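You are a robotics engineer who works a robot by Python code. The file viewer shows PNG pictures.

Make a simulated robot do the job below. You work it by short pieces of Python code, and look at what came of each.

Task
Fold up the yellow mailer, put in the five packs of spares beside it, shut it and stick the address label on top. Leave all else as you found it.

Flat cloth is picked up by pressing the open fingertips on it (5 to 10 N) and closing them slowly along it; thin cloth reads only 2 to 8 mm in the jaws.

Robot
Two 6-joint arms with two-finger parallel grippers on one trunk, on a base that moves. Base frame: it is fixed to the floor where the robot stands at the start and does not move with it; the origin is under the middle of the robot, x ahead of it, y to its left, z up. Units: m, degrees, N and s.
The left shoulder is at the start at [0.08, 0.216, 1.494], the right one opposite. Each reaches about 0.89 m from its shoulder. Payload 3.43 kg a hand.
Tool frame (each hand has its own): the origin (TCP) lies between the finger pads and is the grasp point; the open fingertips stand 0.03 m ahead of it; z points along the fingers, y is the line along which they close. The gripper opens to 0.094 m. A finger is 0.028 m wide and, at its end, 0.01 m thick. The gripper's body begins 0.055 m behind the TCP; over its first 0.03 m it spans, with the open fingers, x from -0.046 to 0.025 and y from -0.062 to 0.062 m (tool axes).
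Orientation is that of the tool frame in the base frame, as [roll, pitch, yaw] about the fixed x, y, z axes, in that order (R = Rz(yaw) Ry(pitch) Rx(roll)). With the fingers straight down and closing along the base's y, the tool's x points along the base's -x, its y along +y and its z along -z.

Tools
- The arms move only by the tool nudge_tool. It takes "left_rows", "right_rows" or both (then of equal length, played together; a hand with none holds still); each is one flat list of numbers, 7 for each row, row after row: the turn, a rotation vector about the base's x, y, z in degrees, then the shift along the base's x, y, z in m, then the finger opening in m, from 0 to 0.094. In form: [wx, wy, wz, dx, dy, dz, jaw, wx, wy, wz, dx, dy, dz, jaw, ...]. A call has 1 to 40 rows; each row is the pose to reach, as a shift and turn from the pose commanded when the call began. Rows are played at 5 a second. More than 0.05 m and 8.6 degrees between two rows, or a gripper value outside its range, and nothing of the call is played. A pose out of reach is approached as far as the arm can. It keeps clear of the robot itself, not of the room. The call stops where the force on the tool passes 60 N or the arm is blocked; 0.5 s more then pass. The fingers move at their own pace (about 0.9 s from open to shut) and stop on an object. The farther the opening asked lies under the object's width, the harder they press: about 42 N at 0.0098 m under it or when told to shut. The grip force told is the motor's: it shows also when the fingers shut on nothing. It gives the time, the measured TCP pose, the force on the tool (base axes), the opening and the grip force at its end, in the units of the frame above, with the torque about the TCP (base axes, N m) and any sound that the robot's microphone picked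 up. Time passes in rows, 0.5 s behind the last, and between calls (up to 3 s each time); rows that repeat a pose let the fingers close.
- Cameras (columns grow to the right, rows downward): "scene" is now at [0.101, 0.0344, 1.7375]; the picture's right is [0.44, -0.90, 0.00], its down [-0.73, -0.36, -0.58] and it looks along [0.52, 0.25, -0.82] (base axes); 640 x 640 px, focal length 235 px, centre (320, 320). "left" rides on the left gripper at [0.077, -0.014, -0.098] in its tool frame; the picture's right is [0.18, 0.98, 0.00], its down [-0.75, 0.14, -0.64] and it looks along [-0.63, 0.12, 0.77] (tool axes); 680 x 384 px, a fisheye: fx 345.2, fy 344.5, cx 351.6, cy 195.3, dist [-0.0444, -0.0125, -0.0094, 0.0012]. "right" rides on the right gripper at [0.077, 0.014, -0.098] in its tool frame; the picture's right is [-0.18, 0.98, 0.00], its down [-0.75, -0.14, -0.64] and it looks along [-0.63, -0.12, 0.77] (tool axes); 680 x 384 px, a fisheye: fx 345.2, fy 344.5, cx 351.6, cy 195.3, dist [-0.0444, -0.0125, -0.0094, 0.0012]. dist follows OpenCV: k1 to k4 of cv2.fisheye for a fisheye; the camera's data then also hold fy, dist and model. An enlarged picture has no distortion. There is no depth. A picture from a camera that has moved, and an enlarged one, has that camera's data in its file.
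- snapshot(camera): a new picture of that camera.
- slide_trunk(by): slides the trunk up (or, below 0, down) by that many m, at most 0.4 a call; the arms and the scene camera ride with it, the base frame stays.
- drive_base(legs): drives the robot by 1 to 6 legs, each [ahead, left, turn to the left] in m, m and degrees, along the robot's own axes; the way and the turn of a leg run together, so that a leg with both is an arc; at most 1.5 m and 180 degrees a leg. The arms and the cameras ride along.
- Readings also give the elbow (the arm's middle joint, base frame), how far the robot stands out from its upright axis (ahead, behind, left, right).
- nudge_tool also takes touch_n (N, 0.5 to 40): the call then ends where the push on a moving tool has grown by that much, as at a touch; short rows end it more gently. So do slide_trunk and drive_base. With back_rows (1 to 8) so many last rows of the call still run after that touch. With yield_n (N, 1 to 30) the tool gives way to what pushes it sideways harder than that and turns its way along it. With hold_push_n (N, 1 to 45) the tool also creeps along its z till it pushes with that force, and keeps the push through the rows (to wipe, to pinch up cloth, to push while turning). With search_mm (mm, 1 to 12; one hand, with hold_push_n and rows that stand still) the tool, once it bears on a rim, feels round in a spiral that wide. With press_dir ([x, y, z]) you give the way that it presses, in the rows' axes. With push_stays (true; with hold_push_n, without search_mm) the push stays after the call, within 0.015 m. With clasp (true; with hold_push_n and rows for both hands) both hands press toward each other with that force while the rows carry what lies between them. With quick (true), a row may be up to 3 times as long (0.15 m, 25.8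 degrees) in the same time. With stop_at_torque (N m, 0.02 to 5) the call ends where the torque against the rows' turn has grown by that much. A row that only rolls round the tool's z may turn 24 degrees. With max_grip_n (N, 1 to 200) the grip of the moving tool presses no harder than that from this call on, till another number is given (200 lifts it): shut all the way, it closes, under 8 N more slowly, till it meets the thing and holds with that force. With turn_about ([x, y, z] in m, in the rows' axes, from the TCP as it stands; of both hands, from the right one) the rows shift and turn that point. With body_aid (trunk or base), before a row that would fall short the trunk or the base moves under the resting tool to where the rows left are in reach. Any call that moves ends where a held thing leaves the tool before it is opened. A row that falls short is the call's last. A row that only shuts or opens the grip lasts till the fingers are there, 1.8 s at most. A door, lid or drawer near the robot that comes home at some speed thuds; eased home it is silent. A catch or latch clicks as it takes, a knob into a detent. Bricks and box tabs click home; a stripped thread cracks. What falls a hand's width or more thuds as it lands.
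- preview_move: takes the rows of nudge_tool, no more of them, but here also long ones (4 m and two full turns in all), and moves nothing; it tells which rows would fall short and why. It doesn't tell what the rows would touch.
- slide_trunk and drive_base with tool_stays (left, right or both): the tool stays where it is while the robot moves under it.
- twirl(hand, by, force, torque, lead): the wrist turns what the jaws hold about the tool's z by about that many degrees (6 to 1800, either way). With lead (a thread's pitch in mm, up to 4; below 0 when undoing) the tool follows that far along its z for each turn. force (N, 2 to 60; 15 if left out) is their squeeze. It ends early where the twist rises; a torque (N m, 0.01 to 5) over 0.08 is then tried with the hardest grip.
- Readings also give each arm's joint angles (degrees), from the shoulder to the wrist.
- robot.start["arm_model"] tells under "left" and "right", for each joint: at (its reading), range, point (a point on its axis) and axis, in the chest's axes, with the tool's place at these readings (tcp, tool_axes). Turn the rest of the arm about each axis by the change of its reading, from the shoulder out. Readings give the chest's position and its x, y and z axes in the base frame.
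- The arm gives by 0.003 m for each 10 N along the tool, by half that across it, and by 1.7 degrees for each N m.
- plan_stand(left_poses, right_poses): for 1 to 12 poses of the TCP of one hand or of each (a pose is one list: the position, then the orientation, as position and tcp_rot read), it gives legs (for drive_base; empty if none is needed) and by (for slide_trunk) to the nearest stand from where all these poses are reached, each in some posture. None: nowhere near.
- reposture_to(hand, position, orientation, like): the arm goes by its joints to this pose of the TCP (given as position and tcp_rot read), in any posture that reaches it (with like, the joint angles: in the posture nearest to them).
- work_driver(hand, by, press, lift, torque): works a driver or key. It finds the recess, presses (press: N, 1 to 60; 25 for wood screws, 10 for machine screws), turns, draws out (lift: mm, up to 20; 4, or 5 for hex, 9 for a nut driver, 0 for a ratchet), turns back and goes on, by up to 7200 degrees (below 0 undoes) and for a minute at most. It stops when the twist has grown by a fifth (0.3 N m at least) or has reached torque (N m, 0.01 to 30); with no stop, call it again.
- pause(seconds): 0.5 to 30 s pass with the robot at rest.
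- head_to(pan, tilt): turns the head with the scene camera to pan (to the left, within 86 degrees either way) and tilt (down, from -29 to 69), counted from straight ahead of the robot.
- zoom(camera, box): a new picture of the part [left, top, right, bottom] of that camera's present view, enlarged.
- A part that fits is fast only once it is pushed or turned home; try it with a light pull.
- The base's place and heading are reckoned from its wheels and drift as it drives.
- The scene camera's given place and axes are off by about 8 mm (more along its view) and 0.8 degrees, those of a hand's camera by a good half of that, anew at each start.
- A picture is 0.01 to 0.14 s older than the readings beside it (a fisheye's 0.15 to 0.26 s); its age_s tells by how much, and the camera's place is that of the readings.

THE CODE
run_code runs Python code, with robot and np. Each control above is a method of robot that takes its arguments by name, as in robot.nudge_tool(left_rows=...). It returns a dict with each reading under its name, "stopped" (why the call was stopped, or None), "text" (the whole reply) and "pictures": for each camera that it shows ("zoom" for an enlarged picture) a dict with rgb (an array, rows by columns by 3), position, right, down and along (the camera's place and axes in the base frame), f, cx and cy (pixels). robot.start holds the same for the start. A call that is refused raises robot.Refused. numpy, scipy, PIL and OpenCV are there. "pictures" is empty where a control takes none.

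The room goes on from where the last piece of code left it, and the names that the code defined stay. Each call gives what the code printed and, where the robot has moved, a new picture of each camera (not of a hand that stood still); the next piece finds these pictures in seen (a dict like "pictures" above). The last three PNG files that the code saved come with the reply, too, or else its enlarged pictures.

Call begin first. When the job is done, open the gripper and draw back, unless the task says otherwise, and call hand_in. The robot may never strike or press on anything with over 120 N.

Request:
begin()

```text
The code runs in /workdir/runs/start0.
time: 0.0
left_position: [0.2425, 0.7031, 1.0149]
left_tcp_rot: [179.9, 0.0, 179.9]
left_wrist_force: [0.1, 0.1, -0.1]
left_moment: [-0.01, 0.0, -0.01]
left_finger_gap: 0.0941
left_gripper_force: 0.1
left_joint angles: [71.6, 26.7, 0.0, 76.0, 0.0, -102.7, -71.6]
left_elbow: [0.1403, 0.4012, 1.1896]
right_position: [0.5788, -0.3417, 1.0546]
right_tcp_rot: [-180.0, 0.1, -180.0]
right_wrist_force: [0.8, -0.2, -0.5]
right_moment: [-0.02, -0.02, 0.01]
right_finger_gap: 0.0939
right_gripper_force: 0.0
right_joint angles: [14.3, 27.8, 0.0, 81.4, 0.0, -109.3, -14.3]
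right_elbow: [0.2762, -0.2647, 1.1943]
trunk travel left (down, up): [-0.825, 0.015]
robot x, y, heading: [0.0045, 0.001, 0.2]
stands out: [0.624, 0.332, 0.765, 0.405]
chest position: [0.0013, 0.0005, 1.4936]
chest axes: [[1.0, 0.0, -0.0002], [0.0, 1.0, -0.0001], [0.0002, 0.0001, 1.0]]
head pan, tilt: [25.9, 54.6]
at 0 s; pictures: scene, right, left
```

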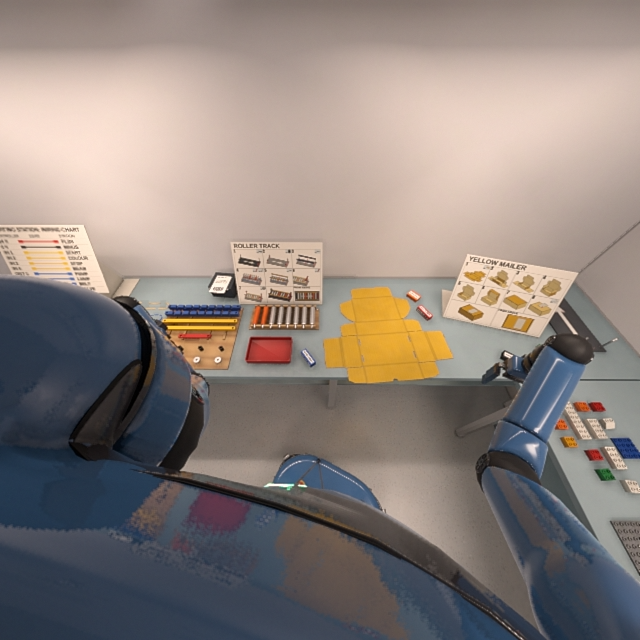

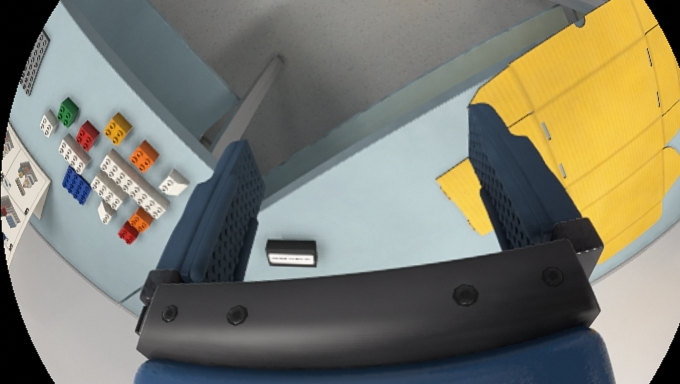

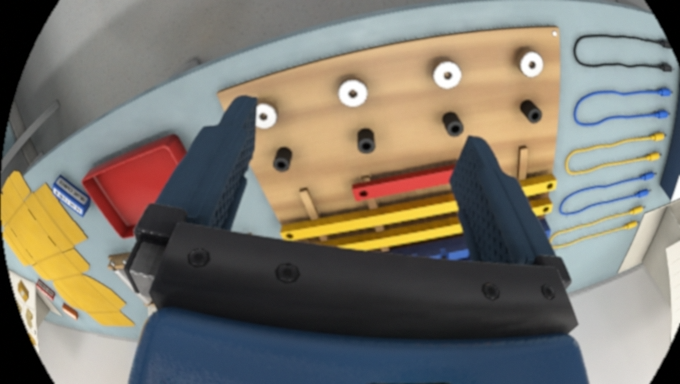

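```python
from PIL import Image
def save(p,name):
    Image.fromarray(p['rgb']).save(name)
r=robot.zoom(camera='scene',box=[440,235,590,345]); save(r['pictures']['zoom'],'a.png')
print({k:v for k,v in r['pictures']['zoom'].items() if k!='rgb'}, r['pictures']['zoom']['rgb'].shape)
r=robot.zoom(camera='scene',box=[290,255,470,405]); save(r['pictures']['zoom'],'b.png')
r=robot.zoom(camera='scene',box=[130,225,350,400]); save(r['pictures']['zoom'],'c.png')
print(robot.start.keys()); print(robot.start['arm_model'])
```

```text
{'position': array([0.101 , 0.0344, 1.7375]), 'right': array([ 0.4364, -0.8997,  0.    ]), 'down': array([-0.7336, -0.3558, -0.5789]), 'along': array([ 0.5209,  0.2527, -0.8154]), 'f': 1003.4, 'cx': -512.0, 'cy': 448.0, 'age_s': 0.029} (640, 640, 3)
dict_keys(['stopped', 'text', 'time', 'left_position', 'left_tcp_rot', 'left_wrist_force', 'left_moment', 'left_finger_gap', 'left_gripper_force', 'left_joint angles', 'left_elbow', 'right_position', 'right_tcp_rot', 'right_wrist_force', 'right_moment', 'right_finger_gap', 'right_gripper_force', 'right_joint angles', 'right_elbow', 'trunk travel left (down, up)', 'robot x, y, heading', 'stands out', 'chest position', 'chest axes', 'head pan, tilt', 'pictures', 'arm_model'])
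{'left': {'at': [71.62, 26.7, 0.0, 75.96, 0.0, -102.67, -71.61], 'range': [[-107.0, 107.0], [-66.0, 124.0], [0.0, 0.0], [2.0, 147.0], [-164.0, 164.0], [-115.0, 115.0], [-172.0, 172.0]], 'point': [[0.0797, 0.2155, 0.1021], [0.0797, 0.2155, 0.0002], [0.0951, 0.2619, -0.0969], [0.1415, 0.4015, -0.3069], [0.1754, 0.5033, -0.3207], [0.2418, 0.7032, -0.2733], [0.2418, 0.7032, -0.3433]], 'axis': [[-0.0002, -0.0001, 1.0], [0.949, -0.3153, 0.0002], [0.0, 0.0, 0.0], [0.949, -0.3153, 0.0002], [-0.3076, -0.9259, -0.2193], [0.949, -0.3153, 0.0001], [-0.0001, 0.0, 1.0]], 'slides': [False, False, False, False, False, False, False], 'tcp': [0.2418, 0.7032, -0.4783], 'tool_axes': [[-1.0, -0.0001, -0.0001], [-0.0001, 1.0, 0.0], [0.0001, 0.0, -1.0]]}, 'right': {'at': [14.32, 27.82, 0.0, 81.43, 0.0, -109.25, -14.32], 'range': [[-107.0, 107.0], [-66.0, 124.0], [0.0, 0.0], [2.0, 147.0], [-164.0, 164.0], [-115.0, 115.0], [-172.0, 172.0]], 'point': [[0.0797, -0.2158, 0.1021], [0.0797, -0.2158, 0.0002], [0.1289, -0.2283, -0.0959], [0.2754, -0.2657, -0.303], [0.3801, -0.2924, -0.3044], [0.5776, -0.3429, -0.2332], [0.5777, -0.3429, -0.3032]], 'axis': [[0.0002, 0.0001, -1.0], [-0.2474, -0.9689, -0.0001], [0.0, 0.0, 0.0], [-0.2474, -0.9689, -0.0001], [0.9147, -0.2336, 0.3299], [-0.2474, -0.9689, -0.0001], [0.0002, 0.0, -1.0]], 'slides': [False, False, False, False, False, False, False], 'tcp': [0.5777, -0.3429, -0.4382], 'tool_axes': [[-1.0, 0.0001, -0.0002], [0.0001, 1.0, 0.0], [0.0002, 0.0, -1.0]]}}
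at 0 s; pictures: a.png, b.png, c.png
```

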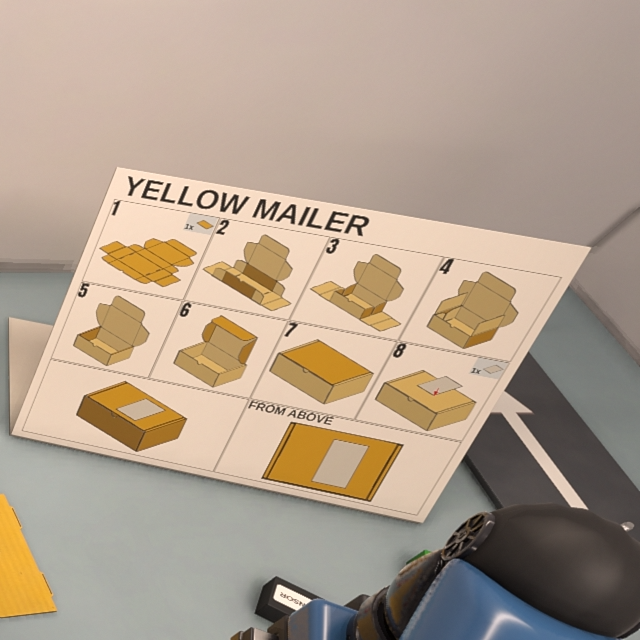

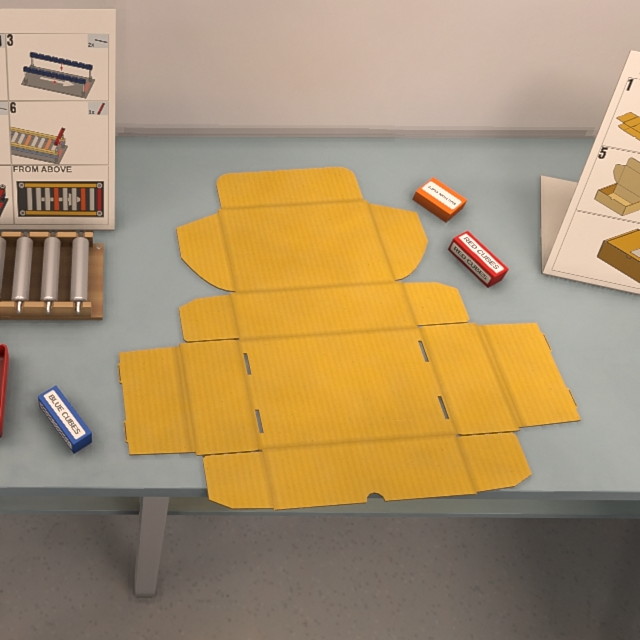

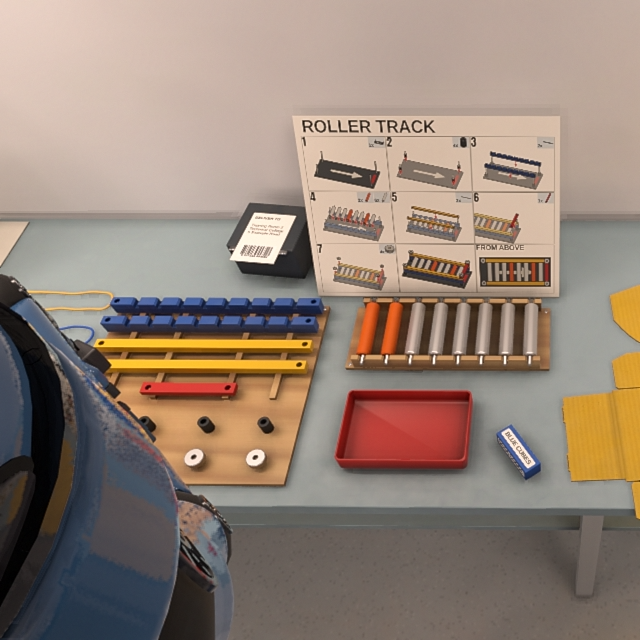

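```python
r=robot.zoom(camera='scene',box=[455,258,520,323]); save(r['pictures']['zoom'],'a.png')
r=robot.zoom(camera='scene',box=[505,262,570,327]); save(r['pictures']['zoom'],'b.png')
r=robot.zoom(camera='scene',box=[470,290,550,370]); save(r['pictures']['zoom'],'c.png')
```

```text
at 0 s; pictures: a.png, b.png, c.png
```

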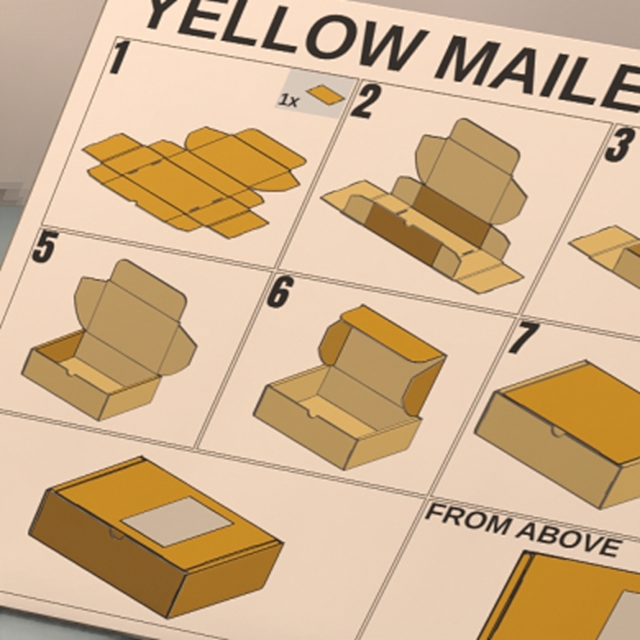

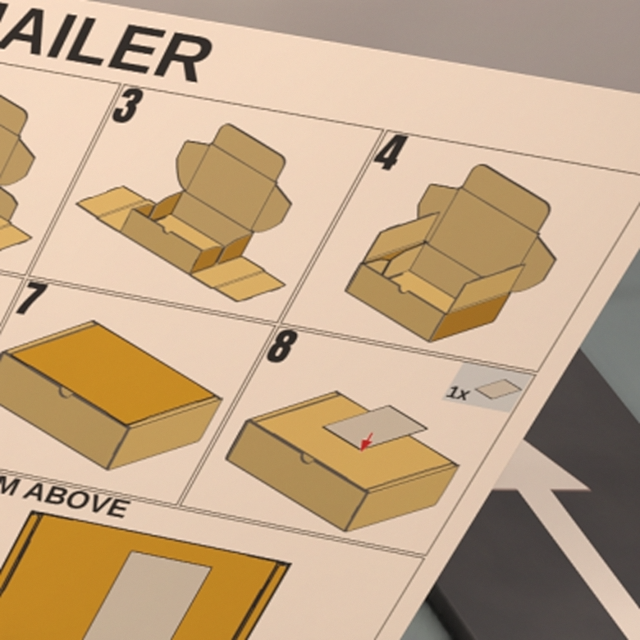

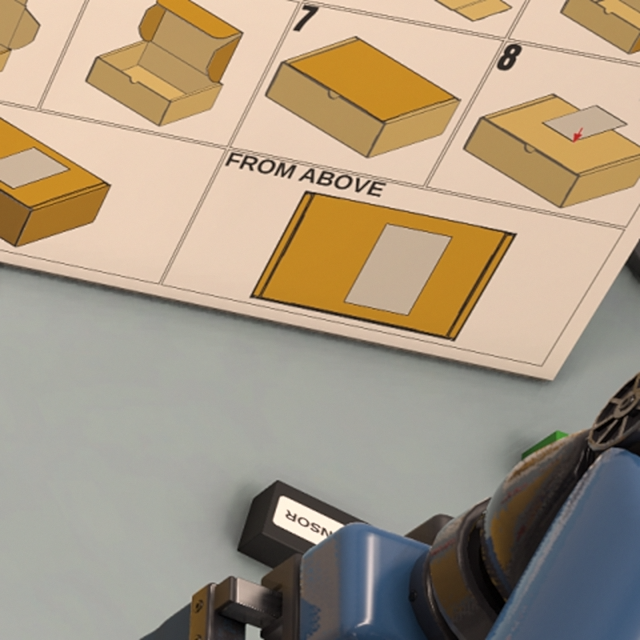

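```python
import cv2, json, pickle
from scipy.spatial.transform import Rotation as Rot
np.set_printoptions(precision=4,suppress=True,linewidth=160)
def ray(p,u,v):
    if 'dist' in p and p.get('dist') is not None:
        K=np.array([[p['f'],0,p['cx']],[0,p.get('fy',p['f']),p['cy']],[0,0,1.]])
        xd=(u-p['cx'])/p['f']; yd=(v-p['cy'])/p.get('fy',p['f'])
        rd=np.hypot(xd,yd); k=p['dist']; th=rd
        for i in range(30):
            f=th*(1+k[0]*th**2+k[1]*th**4+k[2]*th**6+k[3]*th**8)-rd
            df=1+3*k[0]*th**2+5*k[1]*th**4+7*k[2]*th**6+9*k[3]*th**8
            th-=f/df
        s=np.sin(th)/max(rd,1e-9)
        c=np.array([xd*s,yd*s,np.cos(th)])
    else:
        c=np.array([(u-p['cx'])/p['f'],(v-p['cy'])/p['f'],1.])
    d=c[0]*np.array(p['right'])+c[1]*np.array(p['down'])+c[2]*np.array(p['along'])
    return np.array(p['position']),d/np.linalg.norm(d)
def proj(p,X):
    X=np.atleast_2d(X)-np.array(p['position'])
    c=np.stack([X@np.array(p['right']),X@np.array(p['down']),X@np.array(p['along'])],1)
    if 'dist' in p and p.get('dist') is not None:
        r=np.hypot(c[:,0],c[:,1]); th=np.arctan2(r,c[:,2]); k=p['dist']
        td=th*(1+k[0]*th**2+k[1]*th**4+k[2]*th**6+k[3]*th**8)
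        s=td/np.maximum(r,1e-9)
        return np.stack([p['cx']+p['f']*c[:,0]*s,p['cy']+p.get('fy',p['f'])*c[:,1]*s],1)
    return np.stack([p['cx']+p['f']*c[:,0]/c[:,2],p['cy']+p['f']*c[:,1]/c[:,2]],1)
def onz(p,u,v,z):
    o,d=ray(p,u,v); return o+d*(z-o[2])/d[2]
def tri(*obs):
    A=np.zeros((3,3));b=np.zeros(3);rs=[]
    for p,u,v in obs:
        o,d=ray(p,u,v);M=np.eye(3)-np.outer(d,d);A+=M;b+=M@o;rs.append((o,M))
    X=np.linalg.solve(A,b)
    return X,[round(float(np.linalg.norm(M@(X-o))),4) for o,M in rs]
S=robot.start['pictures']
print({k:v for k,v in S['right'].items() if k!='rgb'})
zb=robot.zoom(camera='scene',box=[290,255,470,405])['pictures']['zoom']
print(tri((zb,580,420),(S['right'],436,179)))
print(tri((zb,539,323),(S['right'],480,236)))
print(tri((zb,444,407),(S['right'],546,131)))
print(tri((zb,423,351),(S['right'],562,170)))
```

```text
{'position': array([ 0.4997, -0.329 ,  1.1535]), 'right': array([ 0.1829,  0.9831, -0.0002]), 'down': array([ 0.7535, -0.14  ,  0.6424]), 'along': array([ 0.6315, -0.1177, -0.7664]), 'f': 345.2, 'cx': 351.6, 'cy': 195.3, 'fy': 344.5, 'dist': array([-0.0444, -0.0125, -0.0094,  0.0012]), 'model': 'fisheye', 'age_s': 0.226}
(array([ 0.7443, -0.2762,  0.8428]), [0.0039, 0.0039])
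(array([ 0.8663, -0.2116,  0.8361]), [0.002, 0.002])
(array([ 0.7042, -0.1304,  0.8271]), [0.006, 0.006])
(array([ 0.773 , -0.0896,  0.8235]), [0.0051, 0.0051])
at 0 s; pictures: 008_zoom.png
```

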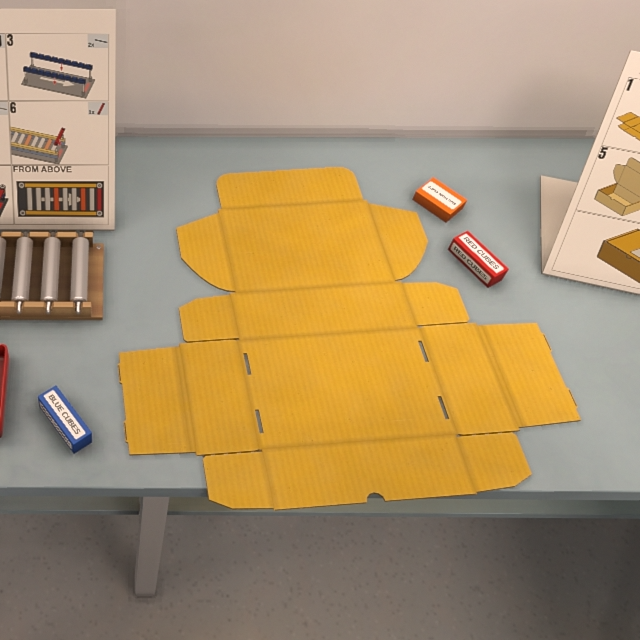

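```python
ZT=0.83
pts={'edgeL':(0,488),'edgeR':(640,492),'backL':(130,138),'backR':(580,138),
'floorFL':(262,450),'floorFR':(456,434),'floorBL':(240,338),'floorBR':(418,326),'frontL':(274,509),'frontR':(476,492),
'lidBL':(234,292),'lidBR':(402,282),'lidTL':(222,210),'lidTR':(368,201),'tuck':(290,169),
'sideL1':(119,353),'sideL2':(129,455),'sideR1':(539,323),'sideR2':(580,420),'blue':(65,420),'red':(478,260),'orange':(440,200)}
P={k:onz(zb,*v,ZT) for k,v in pts.items()}
for k,v in P.items(): print(k,v)
e=P['edgeL']-P['edgeR']; print(np.degrees(np.arctan2(e[1],e[0]))-90)
for a,b in [('floorFL','floorFR'),('floorFL','floorBL'),('floorFL','frontL'),('floorBL','lidBL'),('lidBL','lidTL'),('floorFL','sideL2')]:
    d=P[a]-P[b];print(a,b,np.linalg.norm(d),np.degrees(np.arctan2(d[1],d[0])))
r=robot.head_to(pan=-35,tilt=50); print(r['text']); save(r['pictures']['scene'],'a.png') if r['pictures'] else None
```

```text
edgeL [0.373  0.3009 0.83  ]
edgeR [ 0.6849 -0.353   0.83  ]
backL [0.9417 0.4029 0.83  ]
backR [ 1.2402 -0.2125  0.83  ]
floorFL [0.5466 0.0492 0.83  ]
floorFR [ 0.6658 -0.15    0.83  ]
floorBL [0.6795 0.1264 0.83  ]
floorBR [ 0.7964 -0.073   0.83  ]
frontL [0.4853 0.013  0.83  ]
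frontR [ 0.6039 -0.186   0.83  ]
lidBL [0.7431 0.1588 0.83  ]
lidBR [ 0.8561 -0.037   0.83  ]
lidTL [0.8689 0.2248 0.83  ]
lidTR [0.9759 0.0428 0.83  ]
tuck [0.9867 0.1634 0.83  ]
sideL1 [0.5923 0.2555 0.83  ]
sideL2 [0.4732 0.1862 0.83  ]
sideR1 [ 0.869  -0.2122  0.83  ]
sideR2 [ 0.7487 -0.2792  0.83  ]
blue [0.4804 0.2738 0.83  ]
red [ 0.9376 -0.1206  0.83  ]
orange [ 1.0228 -0.0495  0.83  ]
25.501464564058935
floorFL floorFR 0.23217079256323628 120.89585345673318
floorFL floorBL 0.15373302930811258 -149.82563389084464
floorFL frontL 0.07114562333110327 30.543037585365244
floorBL lidBL 0.07136757346099158 -153.0410631919543
lidBL lidTL 0.14202558059322792 -152.29363839200386
floorFL sideL2 0.15541222837115443 -61.819479876910854
time: 1.7
left_position: [0.2425, 0.703, 1.0149]
left_tcp_rot: [179.9, 0.0, 179.9]
left_wrist_force: [-0.3, 1.0, 0.2]
left_moment: [0.03, -0.02, 0.02]
left_finger_gap: 0.0941
left_gripper_force: 0.0
left_joint angles: [71.6, 26.7, 0.0, 76.0, 0.0, -102.7, -71.6]
left_elbow: [0.1403, 0.4012, 1.1896]
right_position: [0.5788, -0.3417, 1.0546]
right_tcp_rot: [-180.0, 0.1, -180.0]
right_wrist_force: [0.2, 0.3, 0.0]
right_moment: [0.01, 0.0, -0.03]
right_finger_gap: 0.0939
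right_gripper_force: 0.1
right_joint angles: [14.3, 27.8, 0.0, 81.4, 0.0, -109.3, -14.3]
right_elbow: [0.2762, -0.2647, 1.1943]
trunk travel left (down, up): [-0.825, 0.015]
robot x, y, heading: [0.0045, 0.001, 0.2]
stands out: [0.624, 0.332, 0.765, 0.405]
chest position: [0.0013, 0.0005, 1.4936]
chest axes: [[1.0, 0.0, -0.0002], [0.0, 1.0, -0.0001], [0.0002, 0.0001, 1.0]]
head pan, tilt: [-35.0, 50.0]
at 2 s; pictures: scene
```

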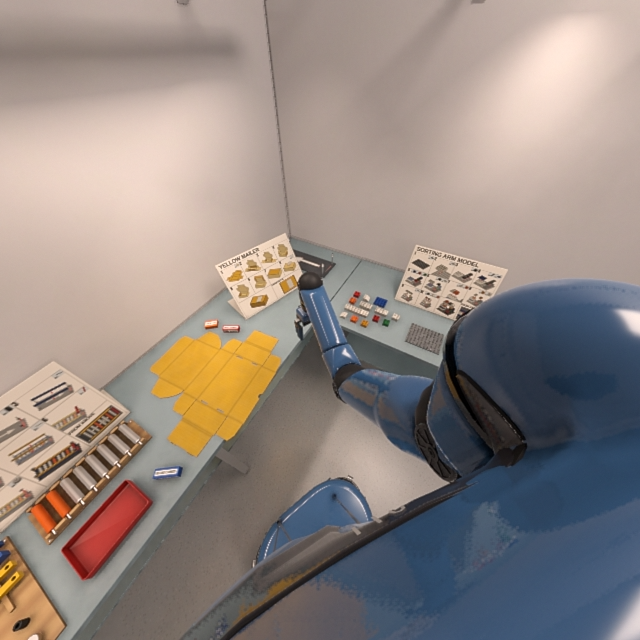

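```python
sc=seen['scene']
TH=np.radians(25.5)
def tob(X,th=TH):
    X=np.array(X,float);c,s=np.cos(th),np.sin(th)
    return np.array([c*X[0]+s*X[1],-s*X[0]+c*X[1],X[2]])
for n,uv in {'rb1':(350,330),'rb2':(438,367),'cardL':(244,320),'cardR':(300,287)}.items(): print(n,tob(onz(sc,*uv,ZT)))
for n,uv in {'basefront':(335,478),'leg':(247,472)}.items(): print(n,tob(onz(sc,*uv,0.0)),tob(onz(sc,*uv,0.25)))
for k,v in P.items(): print(k,tob(v))
s0=S['scene']
for n,uv in {'label':(220,285),'cardL':(442,317),'cardR':(539,337),'leg':(331,405),'tray':(290,360),'roller':(318,328),'rcard':(321,304)}.items(): print(n,tob(onz(s0,*uv,ZT)),tob(onz(s0,*uv,0)))
r=robot.zoom(camera='scene',box=[180,330,440,590]); save(r['pictures']['zoom'],'a.png')
```

```text
rb1 [ 0.2867 -0.7696  0.83  ]
rb2 [-0.1313 -0.7735  0.83  ]
cardL [ 0.7814 -0.5629  0.83  ]
cardR [ 0.668  -0.9115  0.83  ]
basefront [ 0.0792 -0.2935  0.    ] [ 0.0776 -0.2637  0.25  ]
leg [ 0.5741 -0.0494  0.    ] [ 0.5017 -0.0546  0.25  ]
edgeL [0.4662 0.111  0.83  ]
edgeR [ 0.4662 -0.6135  0.83  ]
backL [ 1.0234 -0.0418  0.83  ]
backR [ 1.0279 -0.7257  0.83  ]
floorFL [ 0.5145 -0.1909  0.83  ]
floorFR [ 0.5364 -0.4221  0.83  ]
floorBL [ 0.6677 -0.1784  0.83  ]
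floorBR [ 0.6874 -0.4088  0.83  ]
frontL [ 0.4437 -0.1972  0.83  ]
frontR [ 0.465  -0.4279  0.83  ]
lidBL [ 0.7391 -0.1766  0.83  ]
lidBR [ 0.7568 -0.402   0.83  ]
lidTL [ 0.881  -0.1711  0.83  ]
lidTR [ 0.8993 -0.3815  0.83  ]
tuck [ 0.9609 -0.2772  0.83  ]
sideL1 [ 0.6446 -0.0243  0.83  ]
sideL2 [ 0.5073 -0.0357  0.83  ]
sideR1 [ 0.693  -0.5656  0.83  ]
sideR2 [ 0.5555 -0.5743  0.83  ]
blue [0.5515 0.0403 0.83  ]
red [ 0.7943 -0.5125  0.83  ]
orange [ 0.9018 -0.485   0.83  ]
label [0.9739 0.5224 0.83  ] [1.7678 1.0115 0.    ]
cardL [ 0.7717 -0.5906  0.83  ] [ 1.3806 -1.1194  0.    ]
cardR [ 0.6629 -0.9944  0.83  ] [ 1.1723 -1.8926  0.    ]
leg [ 0.358  -0.0522  0.83  ] [ 0.5886 -0.0885  0.    ]
tray [0.5424 0.1171 0.83  ] [0.9415 0.2356 0.    ]
roller [0.7049 0.0008 0.83  ] [1.2527 0.0129 0.    ]
rcard [ 0.8479 -0.0125  0.83  ] [ 1.5265 -0.0126 -0.    ]
at 2 s; pictures: a.png
```

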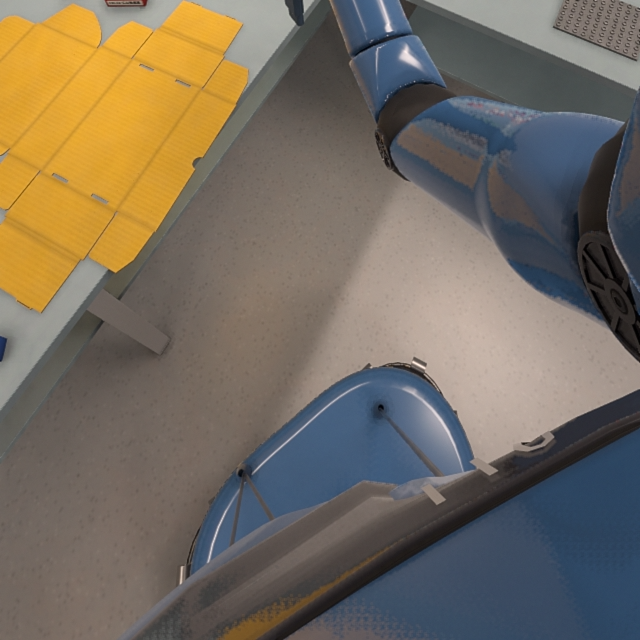

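```python
lib=r'''
import numpy as np, cv2
from PIL import Image, ImageDraw
from scipy.spatial.transform import Rotation as Rot
from scipy.optimize import least_squares
AM=robot.start['arm_model']
def Rz(a): return Rot.from_euler('z',a,degrees=True).as_matrix()
def Ry(a): return Rot.from_euler('y',a,degrees=True).as_matrix()
def Rx(a): return Rot.from_euler('x',a,degrees=True).as_matrix()
def Rv(ax,a): 
    ax=np.array(ax,float); return Rot.from_rotvec(ax/np.linalg.norm(ax)*np.radians(a)).as_matrix()
def rpy2R(e): return Rot.from_euler('xyz',e,degrees=True).as_matrix()
def R2rpy(R): return Rot.from_matrix(R).as_euler('xyz',degrees=True)
def fk(h,q):
    m=AM[h];R=np.eye(3);t=np.zeros(3);pts=[]
    for i in range(7):
        p=np.array(m['point'][i]); pts.append(R@p+t)
        if i==2: continue
        Ri=Rv(m['axis'][i],q[i]-m['at'][i])
        t=R@(p-Ri@p)+t; R=R@Ri
    return R@np.array(m['tcp'])+t, R@np.array(m['tool_axes']).T, np.array(pts)
IDX=[0,1,3,4,5,6]
def ik(h,p,R,q0,chest=None):
    # p,R in base frame
    if chest is None: chest=(np.array(LAST['chest position']),np.array(LAST['chest axes']).T)
    pc=chest[1].T@(p-chest[0]);Rc=chest[1].T@R
    lo=np.array([AM[h]['range'][i][0] for i in IDX]);hi=np.array([AM[h]['range'][i][1] for i in IDX])
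    def f(x):
        q=np.zeros(7);q[IDX]=x;a,b,_=fk(h,q)
        return np.r_[a-pc,0.2*Rot.from_matrix(b@Rc.T).as_rotvec()]
    s=least_squares(f,np.clip(np.array(q0,float)[IDX],lo+.1,hi-.1),bounds=(lo,hi),x_scale=50,max_nfev=60)
    q=np.zeros(7);q[IDX]=s.x
    return q,float(np.linalg.norm(s.fun))
'''
open('lib1.py','w').write(lib); exec(lib)
LAST=r if 'chest position' in r else robot.start
LAST=robot.start
print(fk('right',LAST['right_joint angles']))
q,e=ik('left',np.array(LAST['left_position']),rpy2R(LAST['left_tcp_rot']),[0,20,0,70,0,-90,0]);print(q,e)
print(robot.preview_move(left_rows=[0,0,0,0.2,-0.4,0.15,0.094],right_rows=[0,0,0,-0.12,0.05,0.11,0.094])['text'])
```

```text
(array([ 0.5774, -0.3426, -0.4385]), array([[-1.    ,  0.0001, -0.0015],
       [ 0.0001,  1.    ,  0.0004],
       [ 0.0015,  0.0004, -1.    ]]), array([[ 0.0797, -0.2158,  0.1021],
       [ 0.0797, -0.2158,  0.0002],
       [ 0.1289, -0.2283, -0.0959],
       [ 0.2753, -0.2656, -0.3031],
       [ 0.38  , -0.2923, -0.3046],
       [ 0.5776, -0.3427, -0.2335],
       [ 0.5776, -0.3427, -0.3035]]))
[  71.6429   26.5117    0.       76.2133   -0.0284 -102.6328  -71.7449] 1.1808772790972563e-09
left hand would fall short: row 1 (row 1: joint 5 at its end (1 is at the shoulder); short by 0.348 m and 0.0 degrees; no clear posture reaches the last pose from here; it does with the base -0.212 m ahead and 0.212 to the left; it does with the tool turned by [21.0, -21.0, 0.0] degrees about the base axes; with body_aid the robot looks for a place from which the rows are in reach)
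right hand would fall short: row 1 (row 1: joint 5 at its end (1 is at the shoulder); short by 0.137 m and 0.0 degrees; no clear posture reaches the last pose from here; it does with the base -0.212 m ahead and -0.212 to the left; it does with the tool turned by [0.0, -30.0, 0.0] degrees about the base axes; with body_aid the robot looks for a place from which the rows are in reach)
at 2 s; pictures: scene
```

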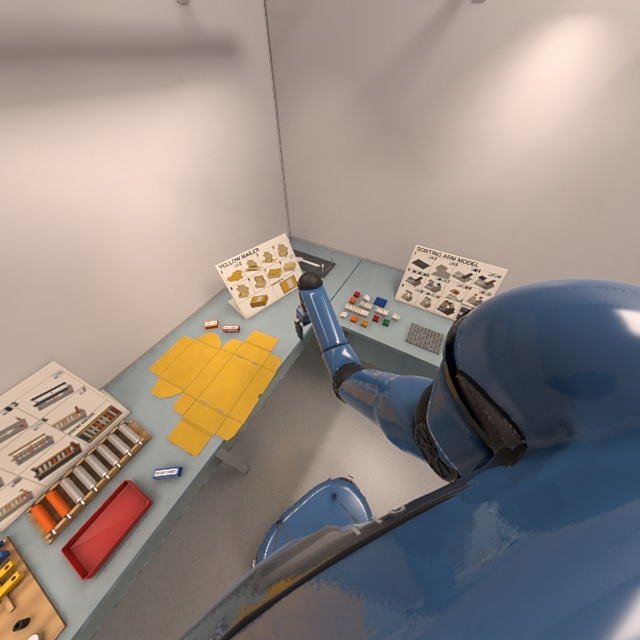

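```python
D=np.diag([-1,1,-1.])
ch=(np.zeros(3),np.eye(3))
for tilt in (0,30,60,90,-30):
  print('tilt',tilt)
  for dz in (-0.66,-0.6,-0.55,-0.5,-0.45,-0.4,-0.35,-0.3):
    ok=[]
    for rr in np.arange(0.1,0.9,0.04):
        q,e=ik('right',np.array([0.08+rr,-0.216,dz]),Ry(-tilt)@D,[0,20,0,70,0,-90+tilt,0],ch)
        if e<1e-3: ok.append(round(rr,2))
    print('  ',dz,ok[:1],ok[-1:],len(ok))
```

```text
tilt 0
   -0.66 [np.float64(0.1)] [np.float64(0.5)] 11
   -0.6 [np.float64(0.1)] [np.float64(0.54)] 12
   -0.55 [np.float64(0.1)] [np.float64(0.58)] 13
   -0.5 [np.float64(0.1)] [np.float64(0.58)] 13
   -0.45 [np.float64(0.14)] [np.float64(0.62)] 8
   -0.4 [np.float64(0.54)] [np.float64(0.62)] 3
   -0.35 [np.float64(0.58)] [np.float64(0.66)] 3
   -0.3 [np.float64(0.62)] [np.float64(0.66)] 2
tilt 30
   -0.66 [np.float64(0.1)] [np.float64(0.58)] 13
   -0.6 [np.float64(0.1)] [np.float64(0.62)] 14
   -0.55 [np.float64(0.1)] [np.float64(0.66)] 15
   -0.5 [np.float64(0.1)] [np.float64(0.7)] 16
   -0.45 [np.float64(0.1)] [np.float64(0.7)] 16
   -0.4 [np.float64(0.26)] [np.float64(0.74)] 13
   -0.35 [np.float64(0.34)] [np.float64(0.74)] 11
   -0.3 [np.float64(0.38)] [np.float64(0.74)] 10
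tilt 60
   -0.66 [np.float64(0.1)] [np.float64(0.54)] 12
   -0.6 [np.float64(0.1)] [np.float64(0.62)] 14
   -0.55 [np.float64(0.1)] [np.float64(0.66)] 15
   -0.5 [np.float64(0.1)] [np.float64(0.7)] 16
   -0.45 [np.float64(0.14)] [np.float64(0.74)] 16
   -0.4 [np.float64(0.18)] [np.float64(0.78)] 16
   -0.35 [np.float64(0.3)] [np.float64(0.78)] 13
   -0.3 [np.float64(0.38)] [np.float64(0.82)] 12
tilt 90
   -0.66 [np.float64(0.1)] [np.float64(0.38)] 8
   -0.6 [np.float64(0.1)] [np.float64(0.5)] 11
   -0.55 [np.float64(0.1)] [np.float64(0.58)] 13
   -0.5 [np.float64(0.1)] [np.float64(0.66)] 15
   -0.45 [np.float64(0.1)] [np.float64(0.7)] 16
   -0.4 [np.float64(0.14)] [np.float64(0.74)] 16
   -0.35 [np.float64(0.18)] [np.float64(0.78)] 16
   -0.3 [np.float64(0.22)] [np.float64(0.82)] 16
tilt -30
   -0.66 [np.float64(0.1)] [np.float64(0.38)] 8
   -0.6 [np.float64(0.1)] [np.float64(0.42)] 6
   -0.55 [np.float64(0.42)] [np.float64(0.46)] 2
   -0.5 [np.float64(0.5)] [np.float64(0.5)] 1
   -0.45 [] [] 0
   -0.4 [np.float64(0.54)] [np.float64(0.54)] 1
   -0.35 [] [] 0
   -0.3 [] [] 0
at 2 s; pictures: none, as the robot has not moved
```

```python
lib2=r'''
from scipy.spatial.transform import Slerp
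WH=25.5
RW=Rz(WH)   # W->base
D=np.diag([-1,1,-1.])
CMD={};JAW={}
def V(*a): return np.array(a,float)
def meas(h,r=None):
    r=r or LAST
    return RW.T@np.array(r[h+'_position']), RW.T@rpy2R(r[h+'_tcp_rot'])
def frc(h,r=None):
    r=r or LAST
    return RW.T@np.array(r[h+'_wrist_force'])
def sync(h=None):
    for k in ([h] if h else ['left','right']): CMD[k]=meas(k)
def W(p):
    q=dict(p)
    for k in ('position','right','down','along'): q[k]=RW.T@np.array(p[k])
    return q
def upd(r):
    global LAST
    if 'left_position' in r: LAST=r
    return r
def st(r=None,hs=('left','right')):
    r=r or LAST
    for h in hs:
        p,R=meas(h,r)
        print(h[0].upper(),'p',p.round(4),'z',R[:,2].round(2),'y',R[:,1].round(2),'F',frc(h,r).round(1),'gap',r[h+'_finger_gap'],'g',r[h+'_gripper_force'],'q',np.round(r[h+'_joint angles']).astype(int)[[0,1,3,4,5,6]])
    if r.get('stopped'): print('STOPPED',r['stopped'])
    for l in r['text'].split('\n'):
        if not any(l.startswith(s) for s in ('time','left_','right_','trunk travel','robot x','stands out','chest','head pan')): print('  >',l)
def _interp(a,b,n):
    out=[];rv=Rot.from_matrix(b[1]@a[1].T).as_rotvec()
    for i in range(1,n+1):
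        t=i/n; out.append((a[0]+(b[0]-a[0])*t,Rot.from_rotvec(rv*t).as_matrix()@a[1],a[2]+(b[2]-a[2])*t if abs(b[2]-a[2])>0.003*n else b[2]))
    return out
def plan(L=None,R=None,step=0.03,astep=7.):
    # L,R : lists of waypoints (p,R,jaw), None entries keep previous; equal length if both
    way={h:w for h,w in (('left',L),('right',R)) if w is not None}
    way={h:(w if isinstance(w,list) else [w]) for h,w in way.items()}
    n=max(len(w) for w in way.values())
    cur={h:(CMD[h][0],CMD[h][1],JAW[h]) for h in way};seq={h:[] for h in way}
    for i in range(n):
        nx={};m=1
        for h,w in way.items():
            t=w[i] if i<len(w) and w[i] is not None else (None,None,None)
            t=tuple(t)+(None,)*(3-len(t))
            nx[h]=tuple(cur[h][k] if t[k] is None else (np.array(t[k],float) if k<2 else float(t[k])) for k in range(3))
            d=np.linalg.norm(nx[h][0]-cur[h][0]);a=np.degrees(Rot.from_matrix(nx[h][1]@cur[h][1].T).magnitude())
            m=max(m,int(np.ceil(d/step-1e-6)),int(np.ceil(a/astep-1e-6)))
        for h in way: seq[h]+=_interp(cur[h],nx[h],m);cur[h]=nx[h]
    return seq
def torows(h,s):
    p0,R0=CMD[h];rows=[]
    for p,R,j in s:
        rows+=list(RW@np.degrees(Rot.from_matrix(R@R0.T).as_rotvec()))+list(RW@(p-p0))+[float(np.clip(j,0,0.094))]
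    return [float(x) for x in rows]
def play(seq,quiet=False,**kw):
    n=len(next(iter(seq.values())));i=0
    while i<n:
        part={h:s[i:i+40] for h,s in seq.items()}
        r=upd(robot.nudge_tool(**{h+'_rows':torows(h,s) for h,s in part.items()},**kw))
        for h,s in part.items():
            JAW[h]=s[-1][2]
            if r['stopped'] or 'hold_push_n' in kw or 'yield_n' in kw: sync(h)
            else:
                CMD[h]=(s[-1][0],s[-1][1])
                p,R=meas(h);e=np.linalg.norm(p-CMD[h][0])
                if e>0.004+0.0004*np.linalg.norm(frc(h)): print('!! off by',h,(p-CMD[h][0]).round(4)); sync(h)
        if r['stopped']: break
        i+=40
    if not quiet: st(r,list(seq))
    return r
def mv(L=None,R=None,step=0.03,astep=7.,quiet=False,**kw):
    return play(plan(L,R,step,astep),quiet,**kw)
def chk(L=None,R=None,step=0.045,astep=8.):
    seq=plan(L,R,step,astep)
    for h,s in seq.items():
        q=np.array(LAST[h+'_joint angles']);bad=[];qs=[]
        for i,(p,Rm,j) in enumerate(s):
            q,e=ik(h,RW@p,RW@Rm,q);qs.append(q)
            if e>0.002: bad.append((i,round(e,3)))
        qs=np.array(qs)[:,IDX]
        print(h,len(s),'bad',bad[:6],'qend',qs[-1].round(),'min',qs.min(0).round(),'max',qs.max(0).round(),'maxstep',np.abs(np.diff(qs,axis=0)).max().round() if len(qs)>1 else 0)
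def snap(c,name=None):
    p=W(robot.snapshot(camera=c)['pictures'][c])
    if name: save(p,name)
    return p
def zoom(c,box,name=None):
    p=W(robot.zoom(camera=c,box=[int(b) for b in box])['pictures']['zoom'])
    if name: save(p,name)
    return p
def look(X,half=0.2,name='a.png',c='scene'):
    s=snap(c);u=proj(s,X)[0];d=np.linalg.norm(np.array(X)-s['position']);h=half/d*s['f']
    H,Wd=s['rgb'].shape[:2]
    return zoom(c,[max(0,u[0]-h),max(0,u[1]-h),min(Wd,u[0]+h),min(H,u[1]+h)],name)
def rel(h,d): return CMD[h][0]+np.array(d,float)
'''
open('lib2.py','w').write(lib2); exec(lib2)
upd(robot.head_to(pan=0,tilt=62)); sync(); JAW.update(left=0.094,right=0.094)
L=(RW.T@V(0.33,0.40,1.0),None);R=(RW.T@V(0.33,-0.33,1.0),None)
chk(L,R)
```

```text
left 8 bad [] qend [  36.   -6.  116.   -0. -110.  -37.] min [  36.   -6.   84.   -0. -111.  -69.] max [  69.   21.  116.   -0. -105.  -37.] maxstep 7.0
right 8 bad [] qend [  25.  -12.  122.    0. -110.  -25.] min [  15.  -12.   88.    0. -113.  -25.] max [  25.   23.  122.    0. -110.  -15.] maxstep 6.0
at 3 s; pictures: scene
```

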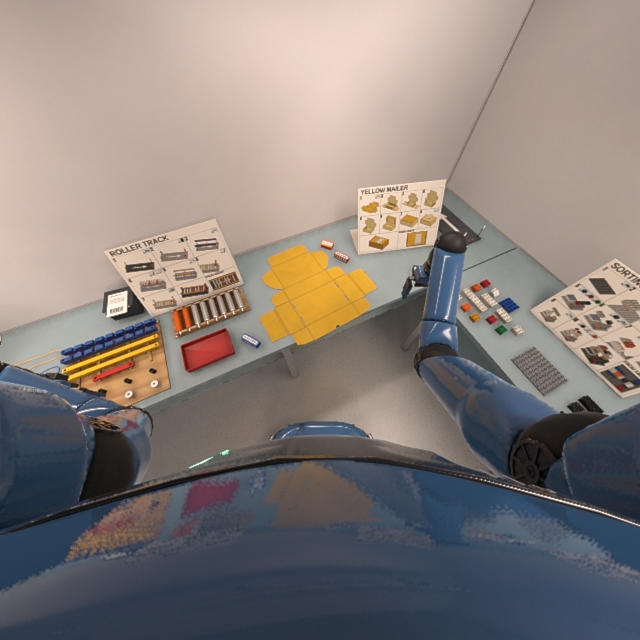

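```python
mv(L,R,step=0.045)
r=upd(robot.drive_base(legs=[[0,0,25.3],[0.12,-0.30,0]])); print(r['text']); sync(); st()
```

```text
L p [0.4684 0.2191 1.0006] z [-0.  0. -1.] y [0.43 0.9  0.  ] F [-0. -1.  0.] gap 0.0941 g 0.1 q [  36   -6  116    0 -110  -36]
R p [ 0.1561 -0.4411  1.0007] z [ 0. -0. -1.] y [ 0.43  0.9  -0.  ] F [ 0.7 -1.2  0.2] gap 0.0939 g 0.1 q [  25  -12  122    0 -110  -25]
  > left joints allow a turn about the tool's z of: [130.0, -200.0]
  > right joints allow a turn about the tool's z of: [190.0, -140.0]
time: 9.3
left_position: [0.3637, 0.2804, 1.0006]
left_tcp_rot: [179.8, -0.1, -154.9]
left_wrist_force: [-0.4, 0.0, 0.5]
left_moment: [-0.01, 0.04, 0.0]
left_finger_gap: 0.0941
left_gripper_force: 0.1
left_joint angles: [36.5, -5.9, 0.0, 116.2, 0.0, -110.3, -36.5]
left_elbow: [0.2146, 0.0055, 1.1279]
right_position: [0.6759, -0.3809, 0.9987]
right_tcp_rot: [179.8, 0.0, -154.9]
right_wrist_force: [-0.4, 0.2, 0.1]
right_moment: [0.01, 0.02, 0.01]
right_finger_gap: 0.0939
right_gripper_force: 0.1
right_joint angles: [24.9, -11.5, 0.0, 121.4, 0.0, -109.9, -24.9]
right_elbow: [0.3636, -0.3833, 1.1318]
trunk travel left (down, up): [-0.825, 0.015]
robot x, y, heading: [0.2318, -0.2215, 24.9]
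stands out: [0.383, 0.408, 0.461, 0.395]
chest position: [0.2359, -0.2217, 1.4947]
chest axes: [[0.9053, 0.4247, -0.0005], [-0.4247, 0.9053, 0.0013], [0.001, -0.001, 1.0]]
head pan, tilt: [-0.1, 62.0]
L p [0.449  0.0965 1.0006] z [-0.  0. -1.] y [0.01 1.   0.  ] F [-0.4  0.2  0.5] gap 0.0941 g 0.1 q [  36   -6  116    0 -110  -36]
R p [ 0.4461 -0.6348  0.9987] z [ 0.  0. -1.] y [0.01 1.   0.  ] F [-0.3  0.4  0.1] gap 0.0939 g 0.1 q [  25  -12  121    0 -110  -25]
at 9 s; pictures: scene, right, left
```

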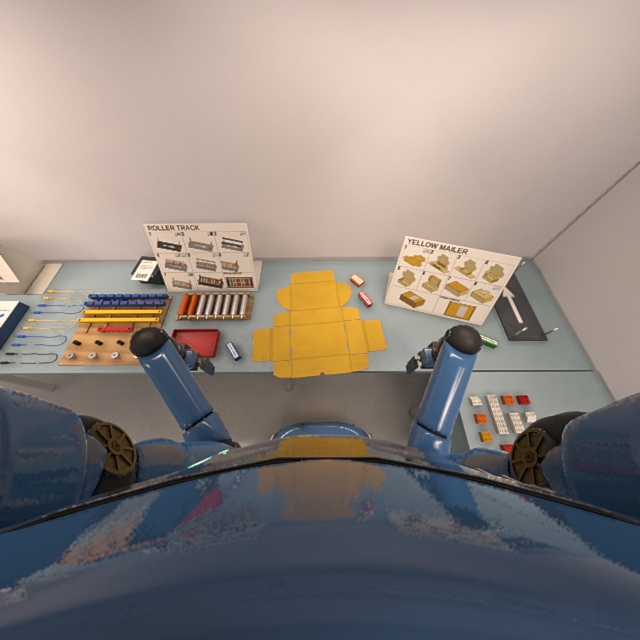

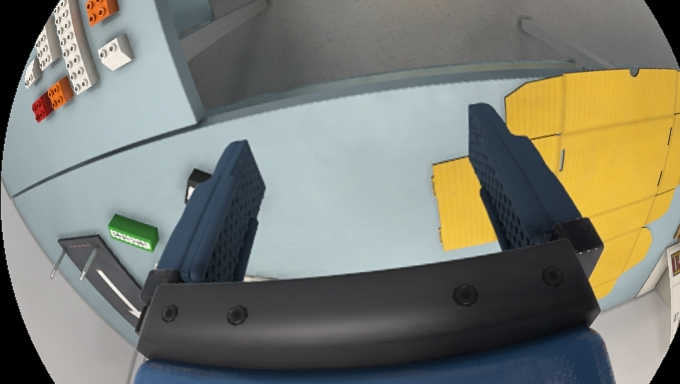

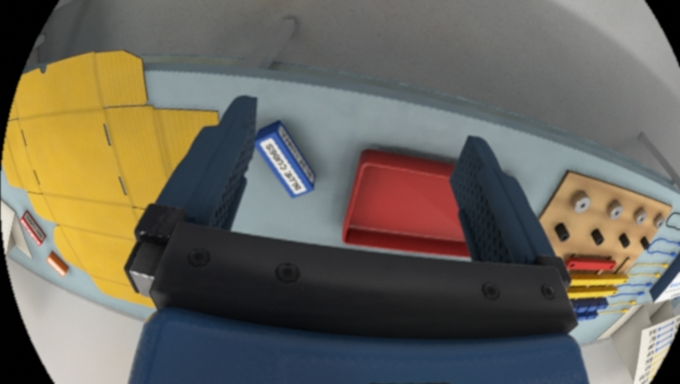

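```python
z1=zoom('scene',[245,255,395,405],'a.png')
z2=zoom('scene',[248,310,323,385],'b.png')
z3=zoom('scene',[318,305,393,380],'c.png')
```

```text
at 9 s; pictures: a.png, b.png, c.png
```

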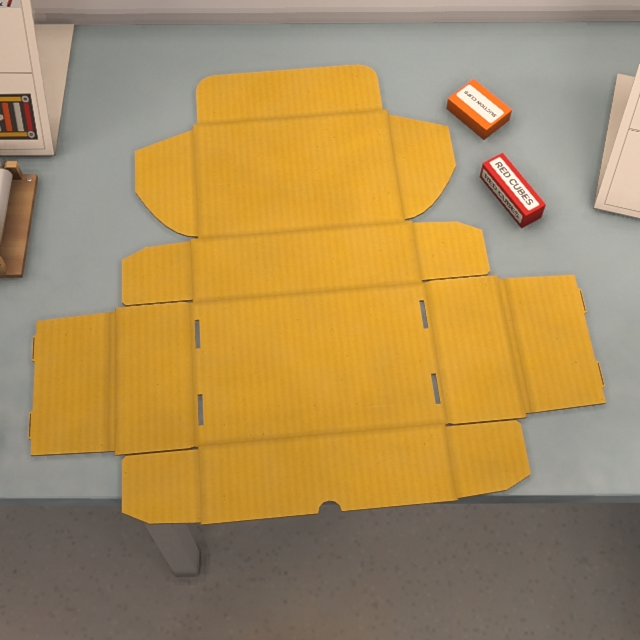

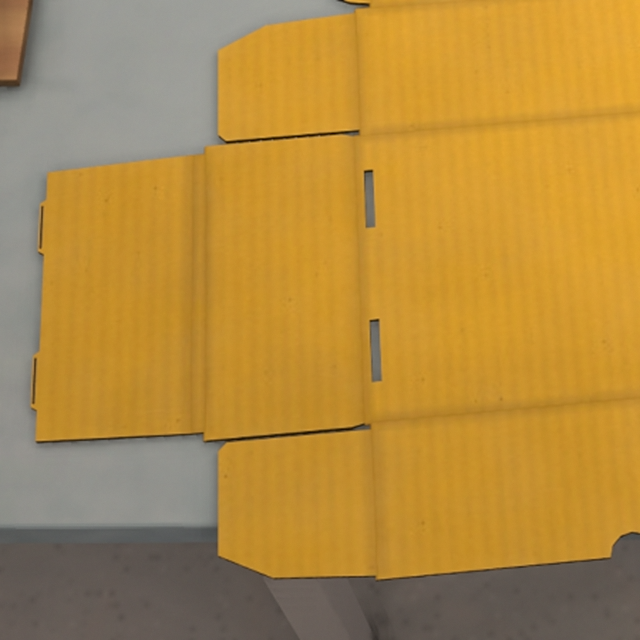

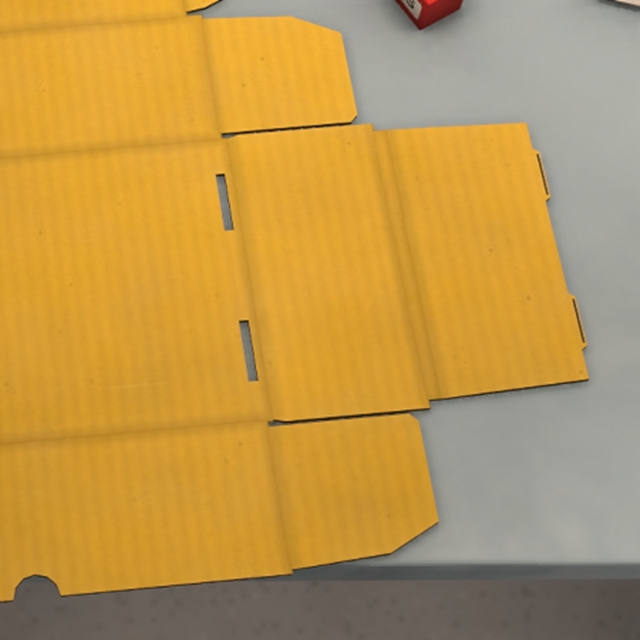

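```python
mv(R=(V(0.505,-0.61,0.89),D,0.0))
r=mv(R=(V(0.505,-0.61,0.84),D,0.0),step=0.003,touch_n=3)
r=upd(robot.pause(seconds=0.6)); st(r,['right'])
```

```text
R p [ 0.506  -0.6096  0.8901] z [-0. -0. -1.] y [-0.  1. -0.] F [0.1 0.9 0. ] gap 0.0 g 32.3 q [ 16  -5  95   0 -91 -17]
  > right joints allow a turn about the tool's z of: [180.0, -150.0]
R p [ 0.5049 -0.6082  0.8407] z [-0.01  0.   -1.  ] y [-0.  1.  0.] F [-0.7  0.3  0.5] gap 0.0 g 32.7 q [ 16  -4  85   0 -82 -17]
  > right joints allow a turn about the tool's z of: [180.0, -150.0]
R p [ 0.5051 -0.6083  0.8409] z [-0. -0. -1.] y [-0.  1. -0.] F [-0.7  0.4 -0.2] gap 0.0 g 32.6 q [ 16  -4  85   0 -82 -17]
at 15 s; pictures: scene, right
```

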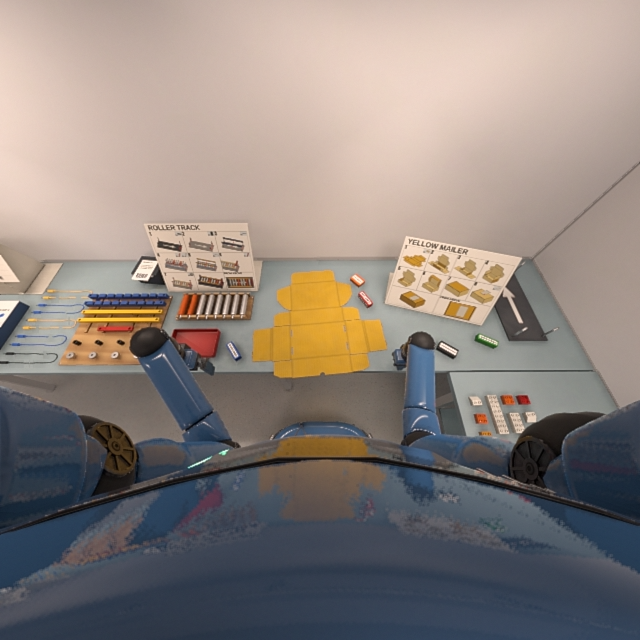

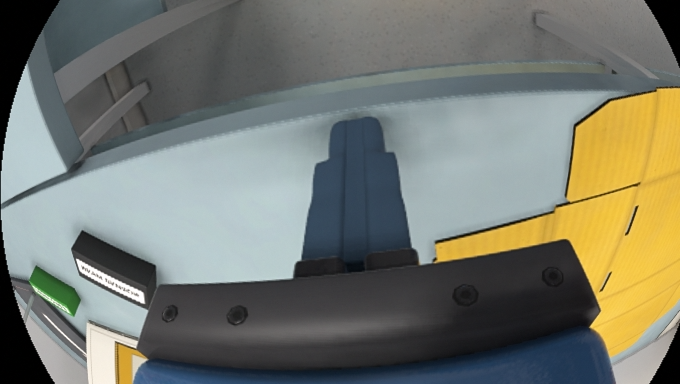

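```python
r=mv(R=(V(0.505,-0.61,0.80),D,0.0),step=0.002,touch_n=3)
r=upd(robot.pause(seconds=0.6)); st(r,['right'])
```

```text
R p [ 0.5053 -0.6085  0.8314] z [-0. -0. -1.] y [-0.  1. -0.] F [-0.5  0.6  0.9] gap 0.0 g 32.0 q [ 16  -3  83   0 -80 -16]
STOPPED stopped in row 7 (right hand): the force on the tool changed by as much as was asked; the commanded pose now lies on the row's line, as far along as the tool got
  > right joints allow a turn about the tool's z of: [180.0, -150.0]
  > stopped in row 7 (right hand): the force on the tool changed by as much as was asked; the commanded pose now lies on the row's line, as far along as the tool got
R p [ 0.5035 -0.6098  0.8285] z [-0.  0. -1.] y [0. 1. 0.] F [-0.3  0.7  0.2] gap 0.0 g 32.4 q [ 16  -3  83   0 -80 -17]
at 18 s; pictures: scene, right
```

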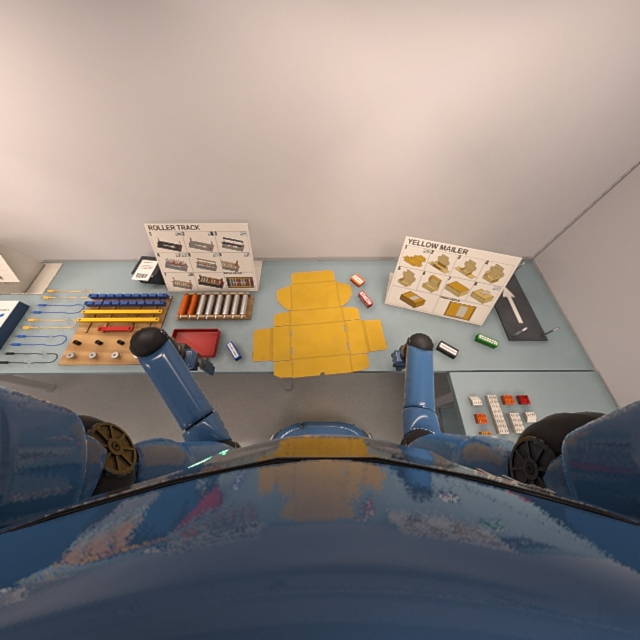

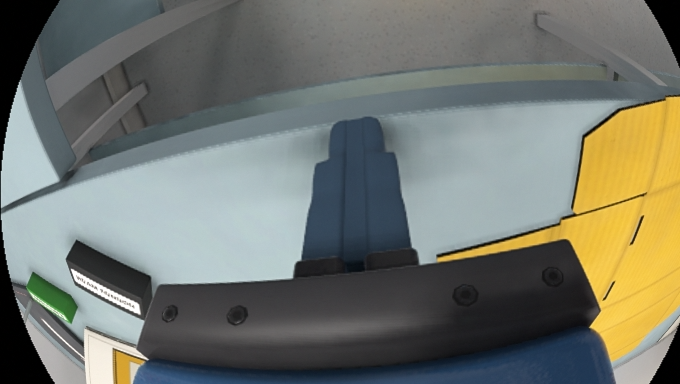

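```python
def hold(hs=('right',),n=3,**kw):
    return play({h:[(CMD[h][0],CMD[h][1],JAW[h])]*n for h in hs},quiet=True,**kw)
sync('right')
for i in range(5):
    r=mv(R=(rel('right',[0,0,-0.0015]),None),quiet=True); r=hold()
    print(CMD['right'][0],meas('right')[0],frc('right'))
    if frc('right')[2]>8: break
```

```text
[ 0.5035 -0.6098  0.827 ] [ 0.5035 -0.6098  0.8284] [0.  0.  3.3]
[ 0.5035 -0.6098  0.8255] [ 0.5035 -0.6099  0.8284] [-0.9011  2.7565  4.6   ]
[ 0.5035 -0.6098  0.824 ] [ 0.5034 -0.6098  0.8284] [-3.1688 -0.372  10.6   ]
at 21 s; pictures: scene
```

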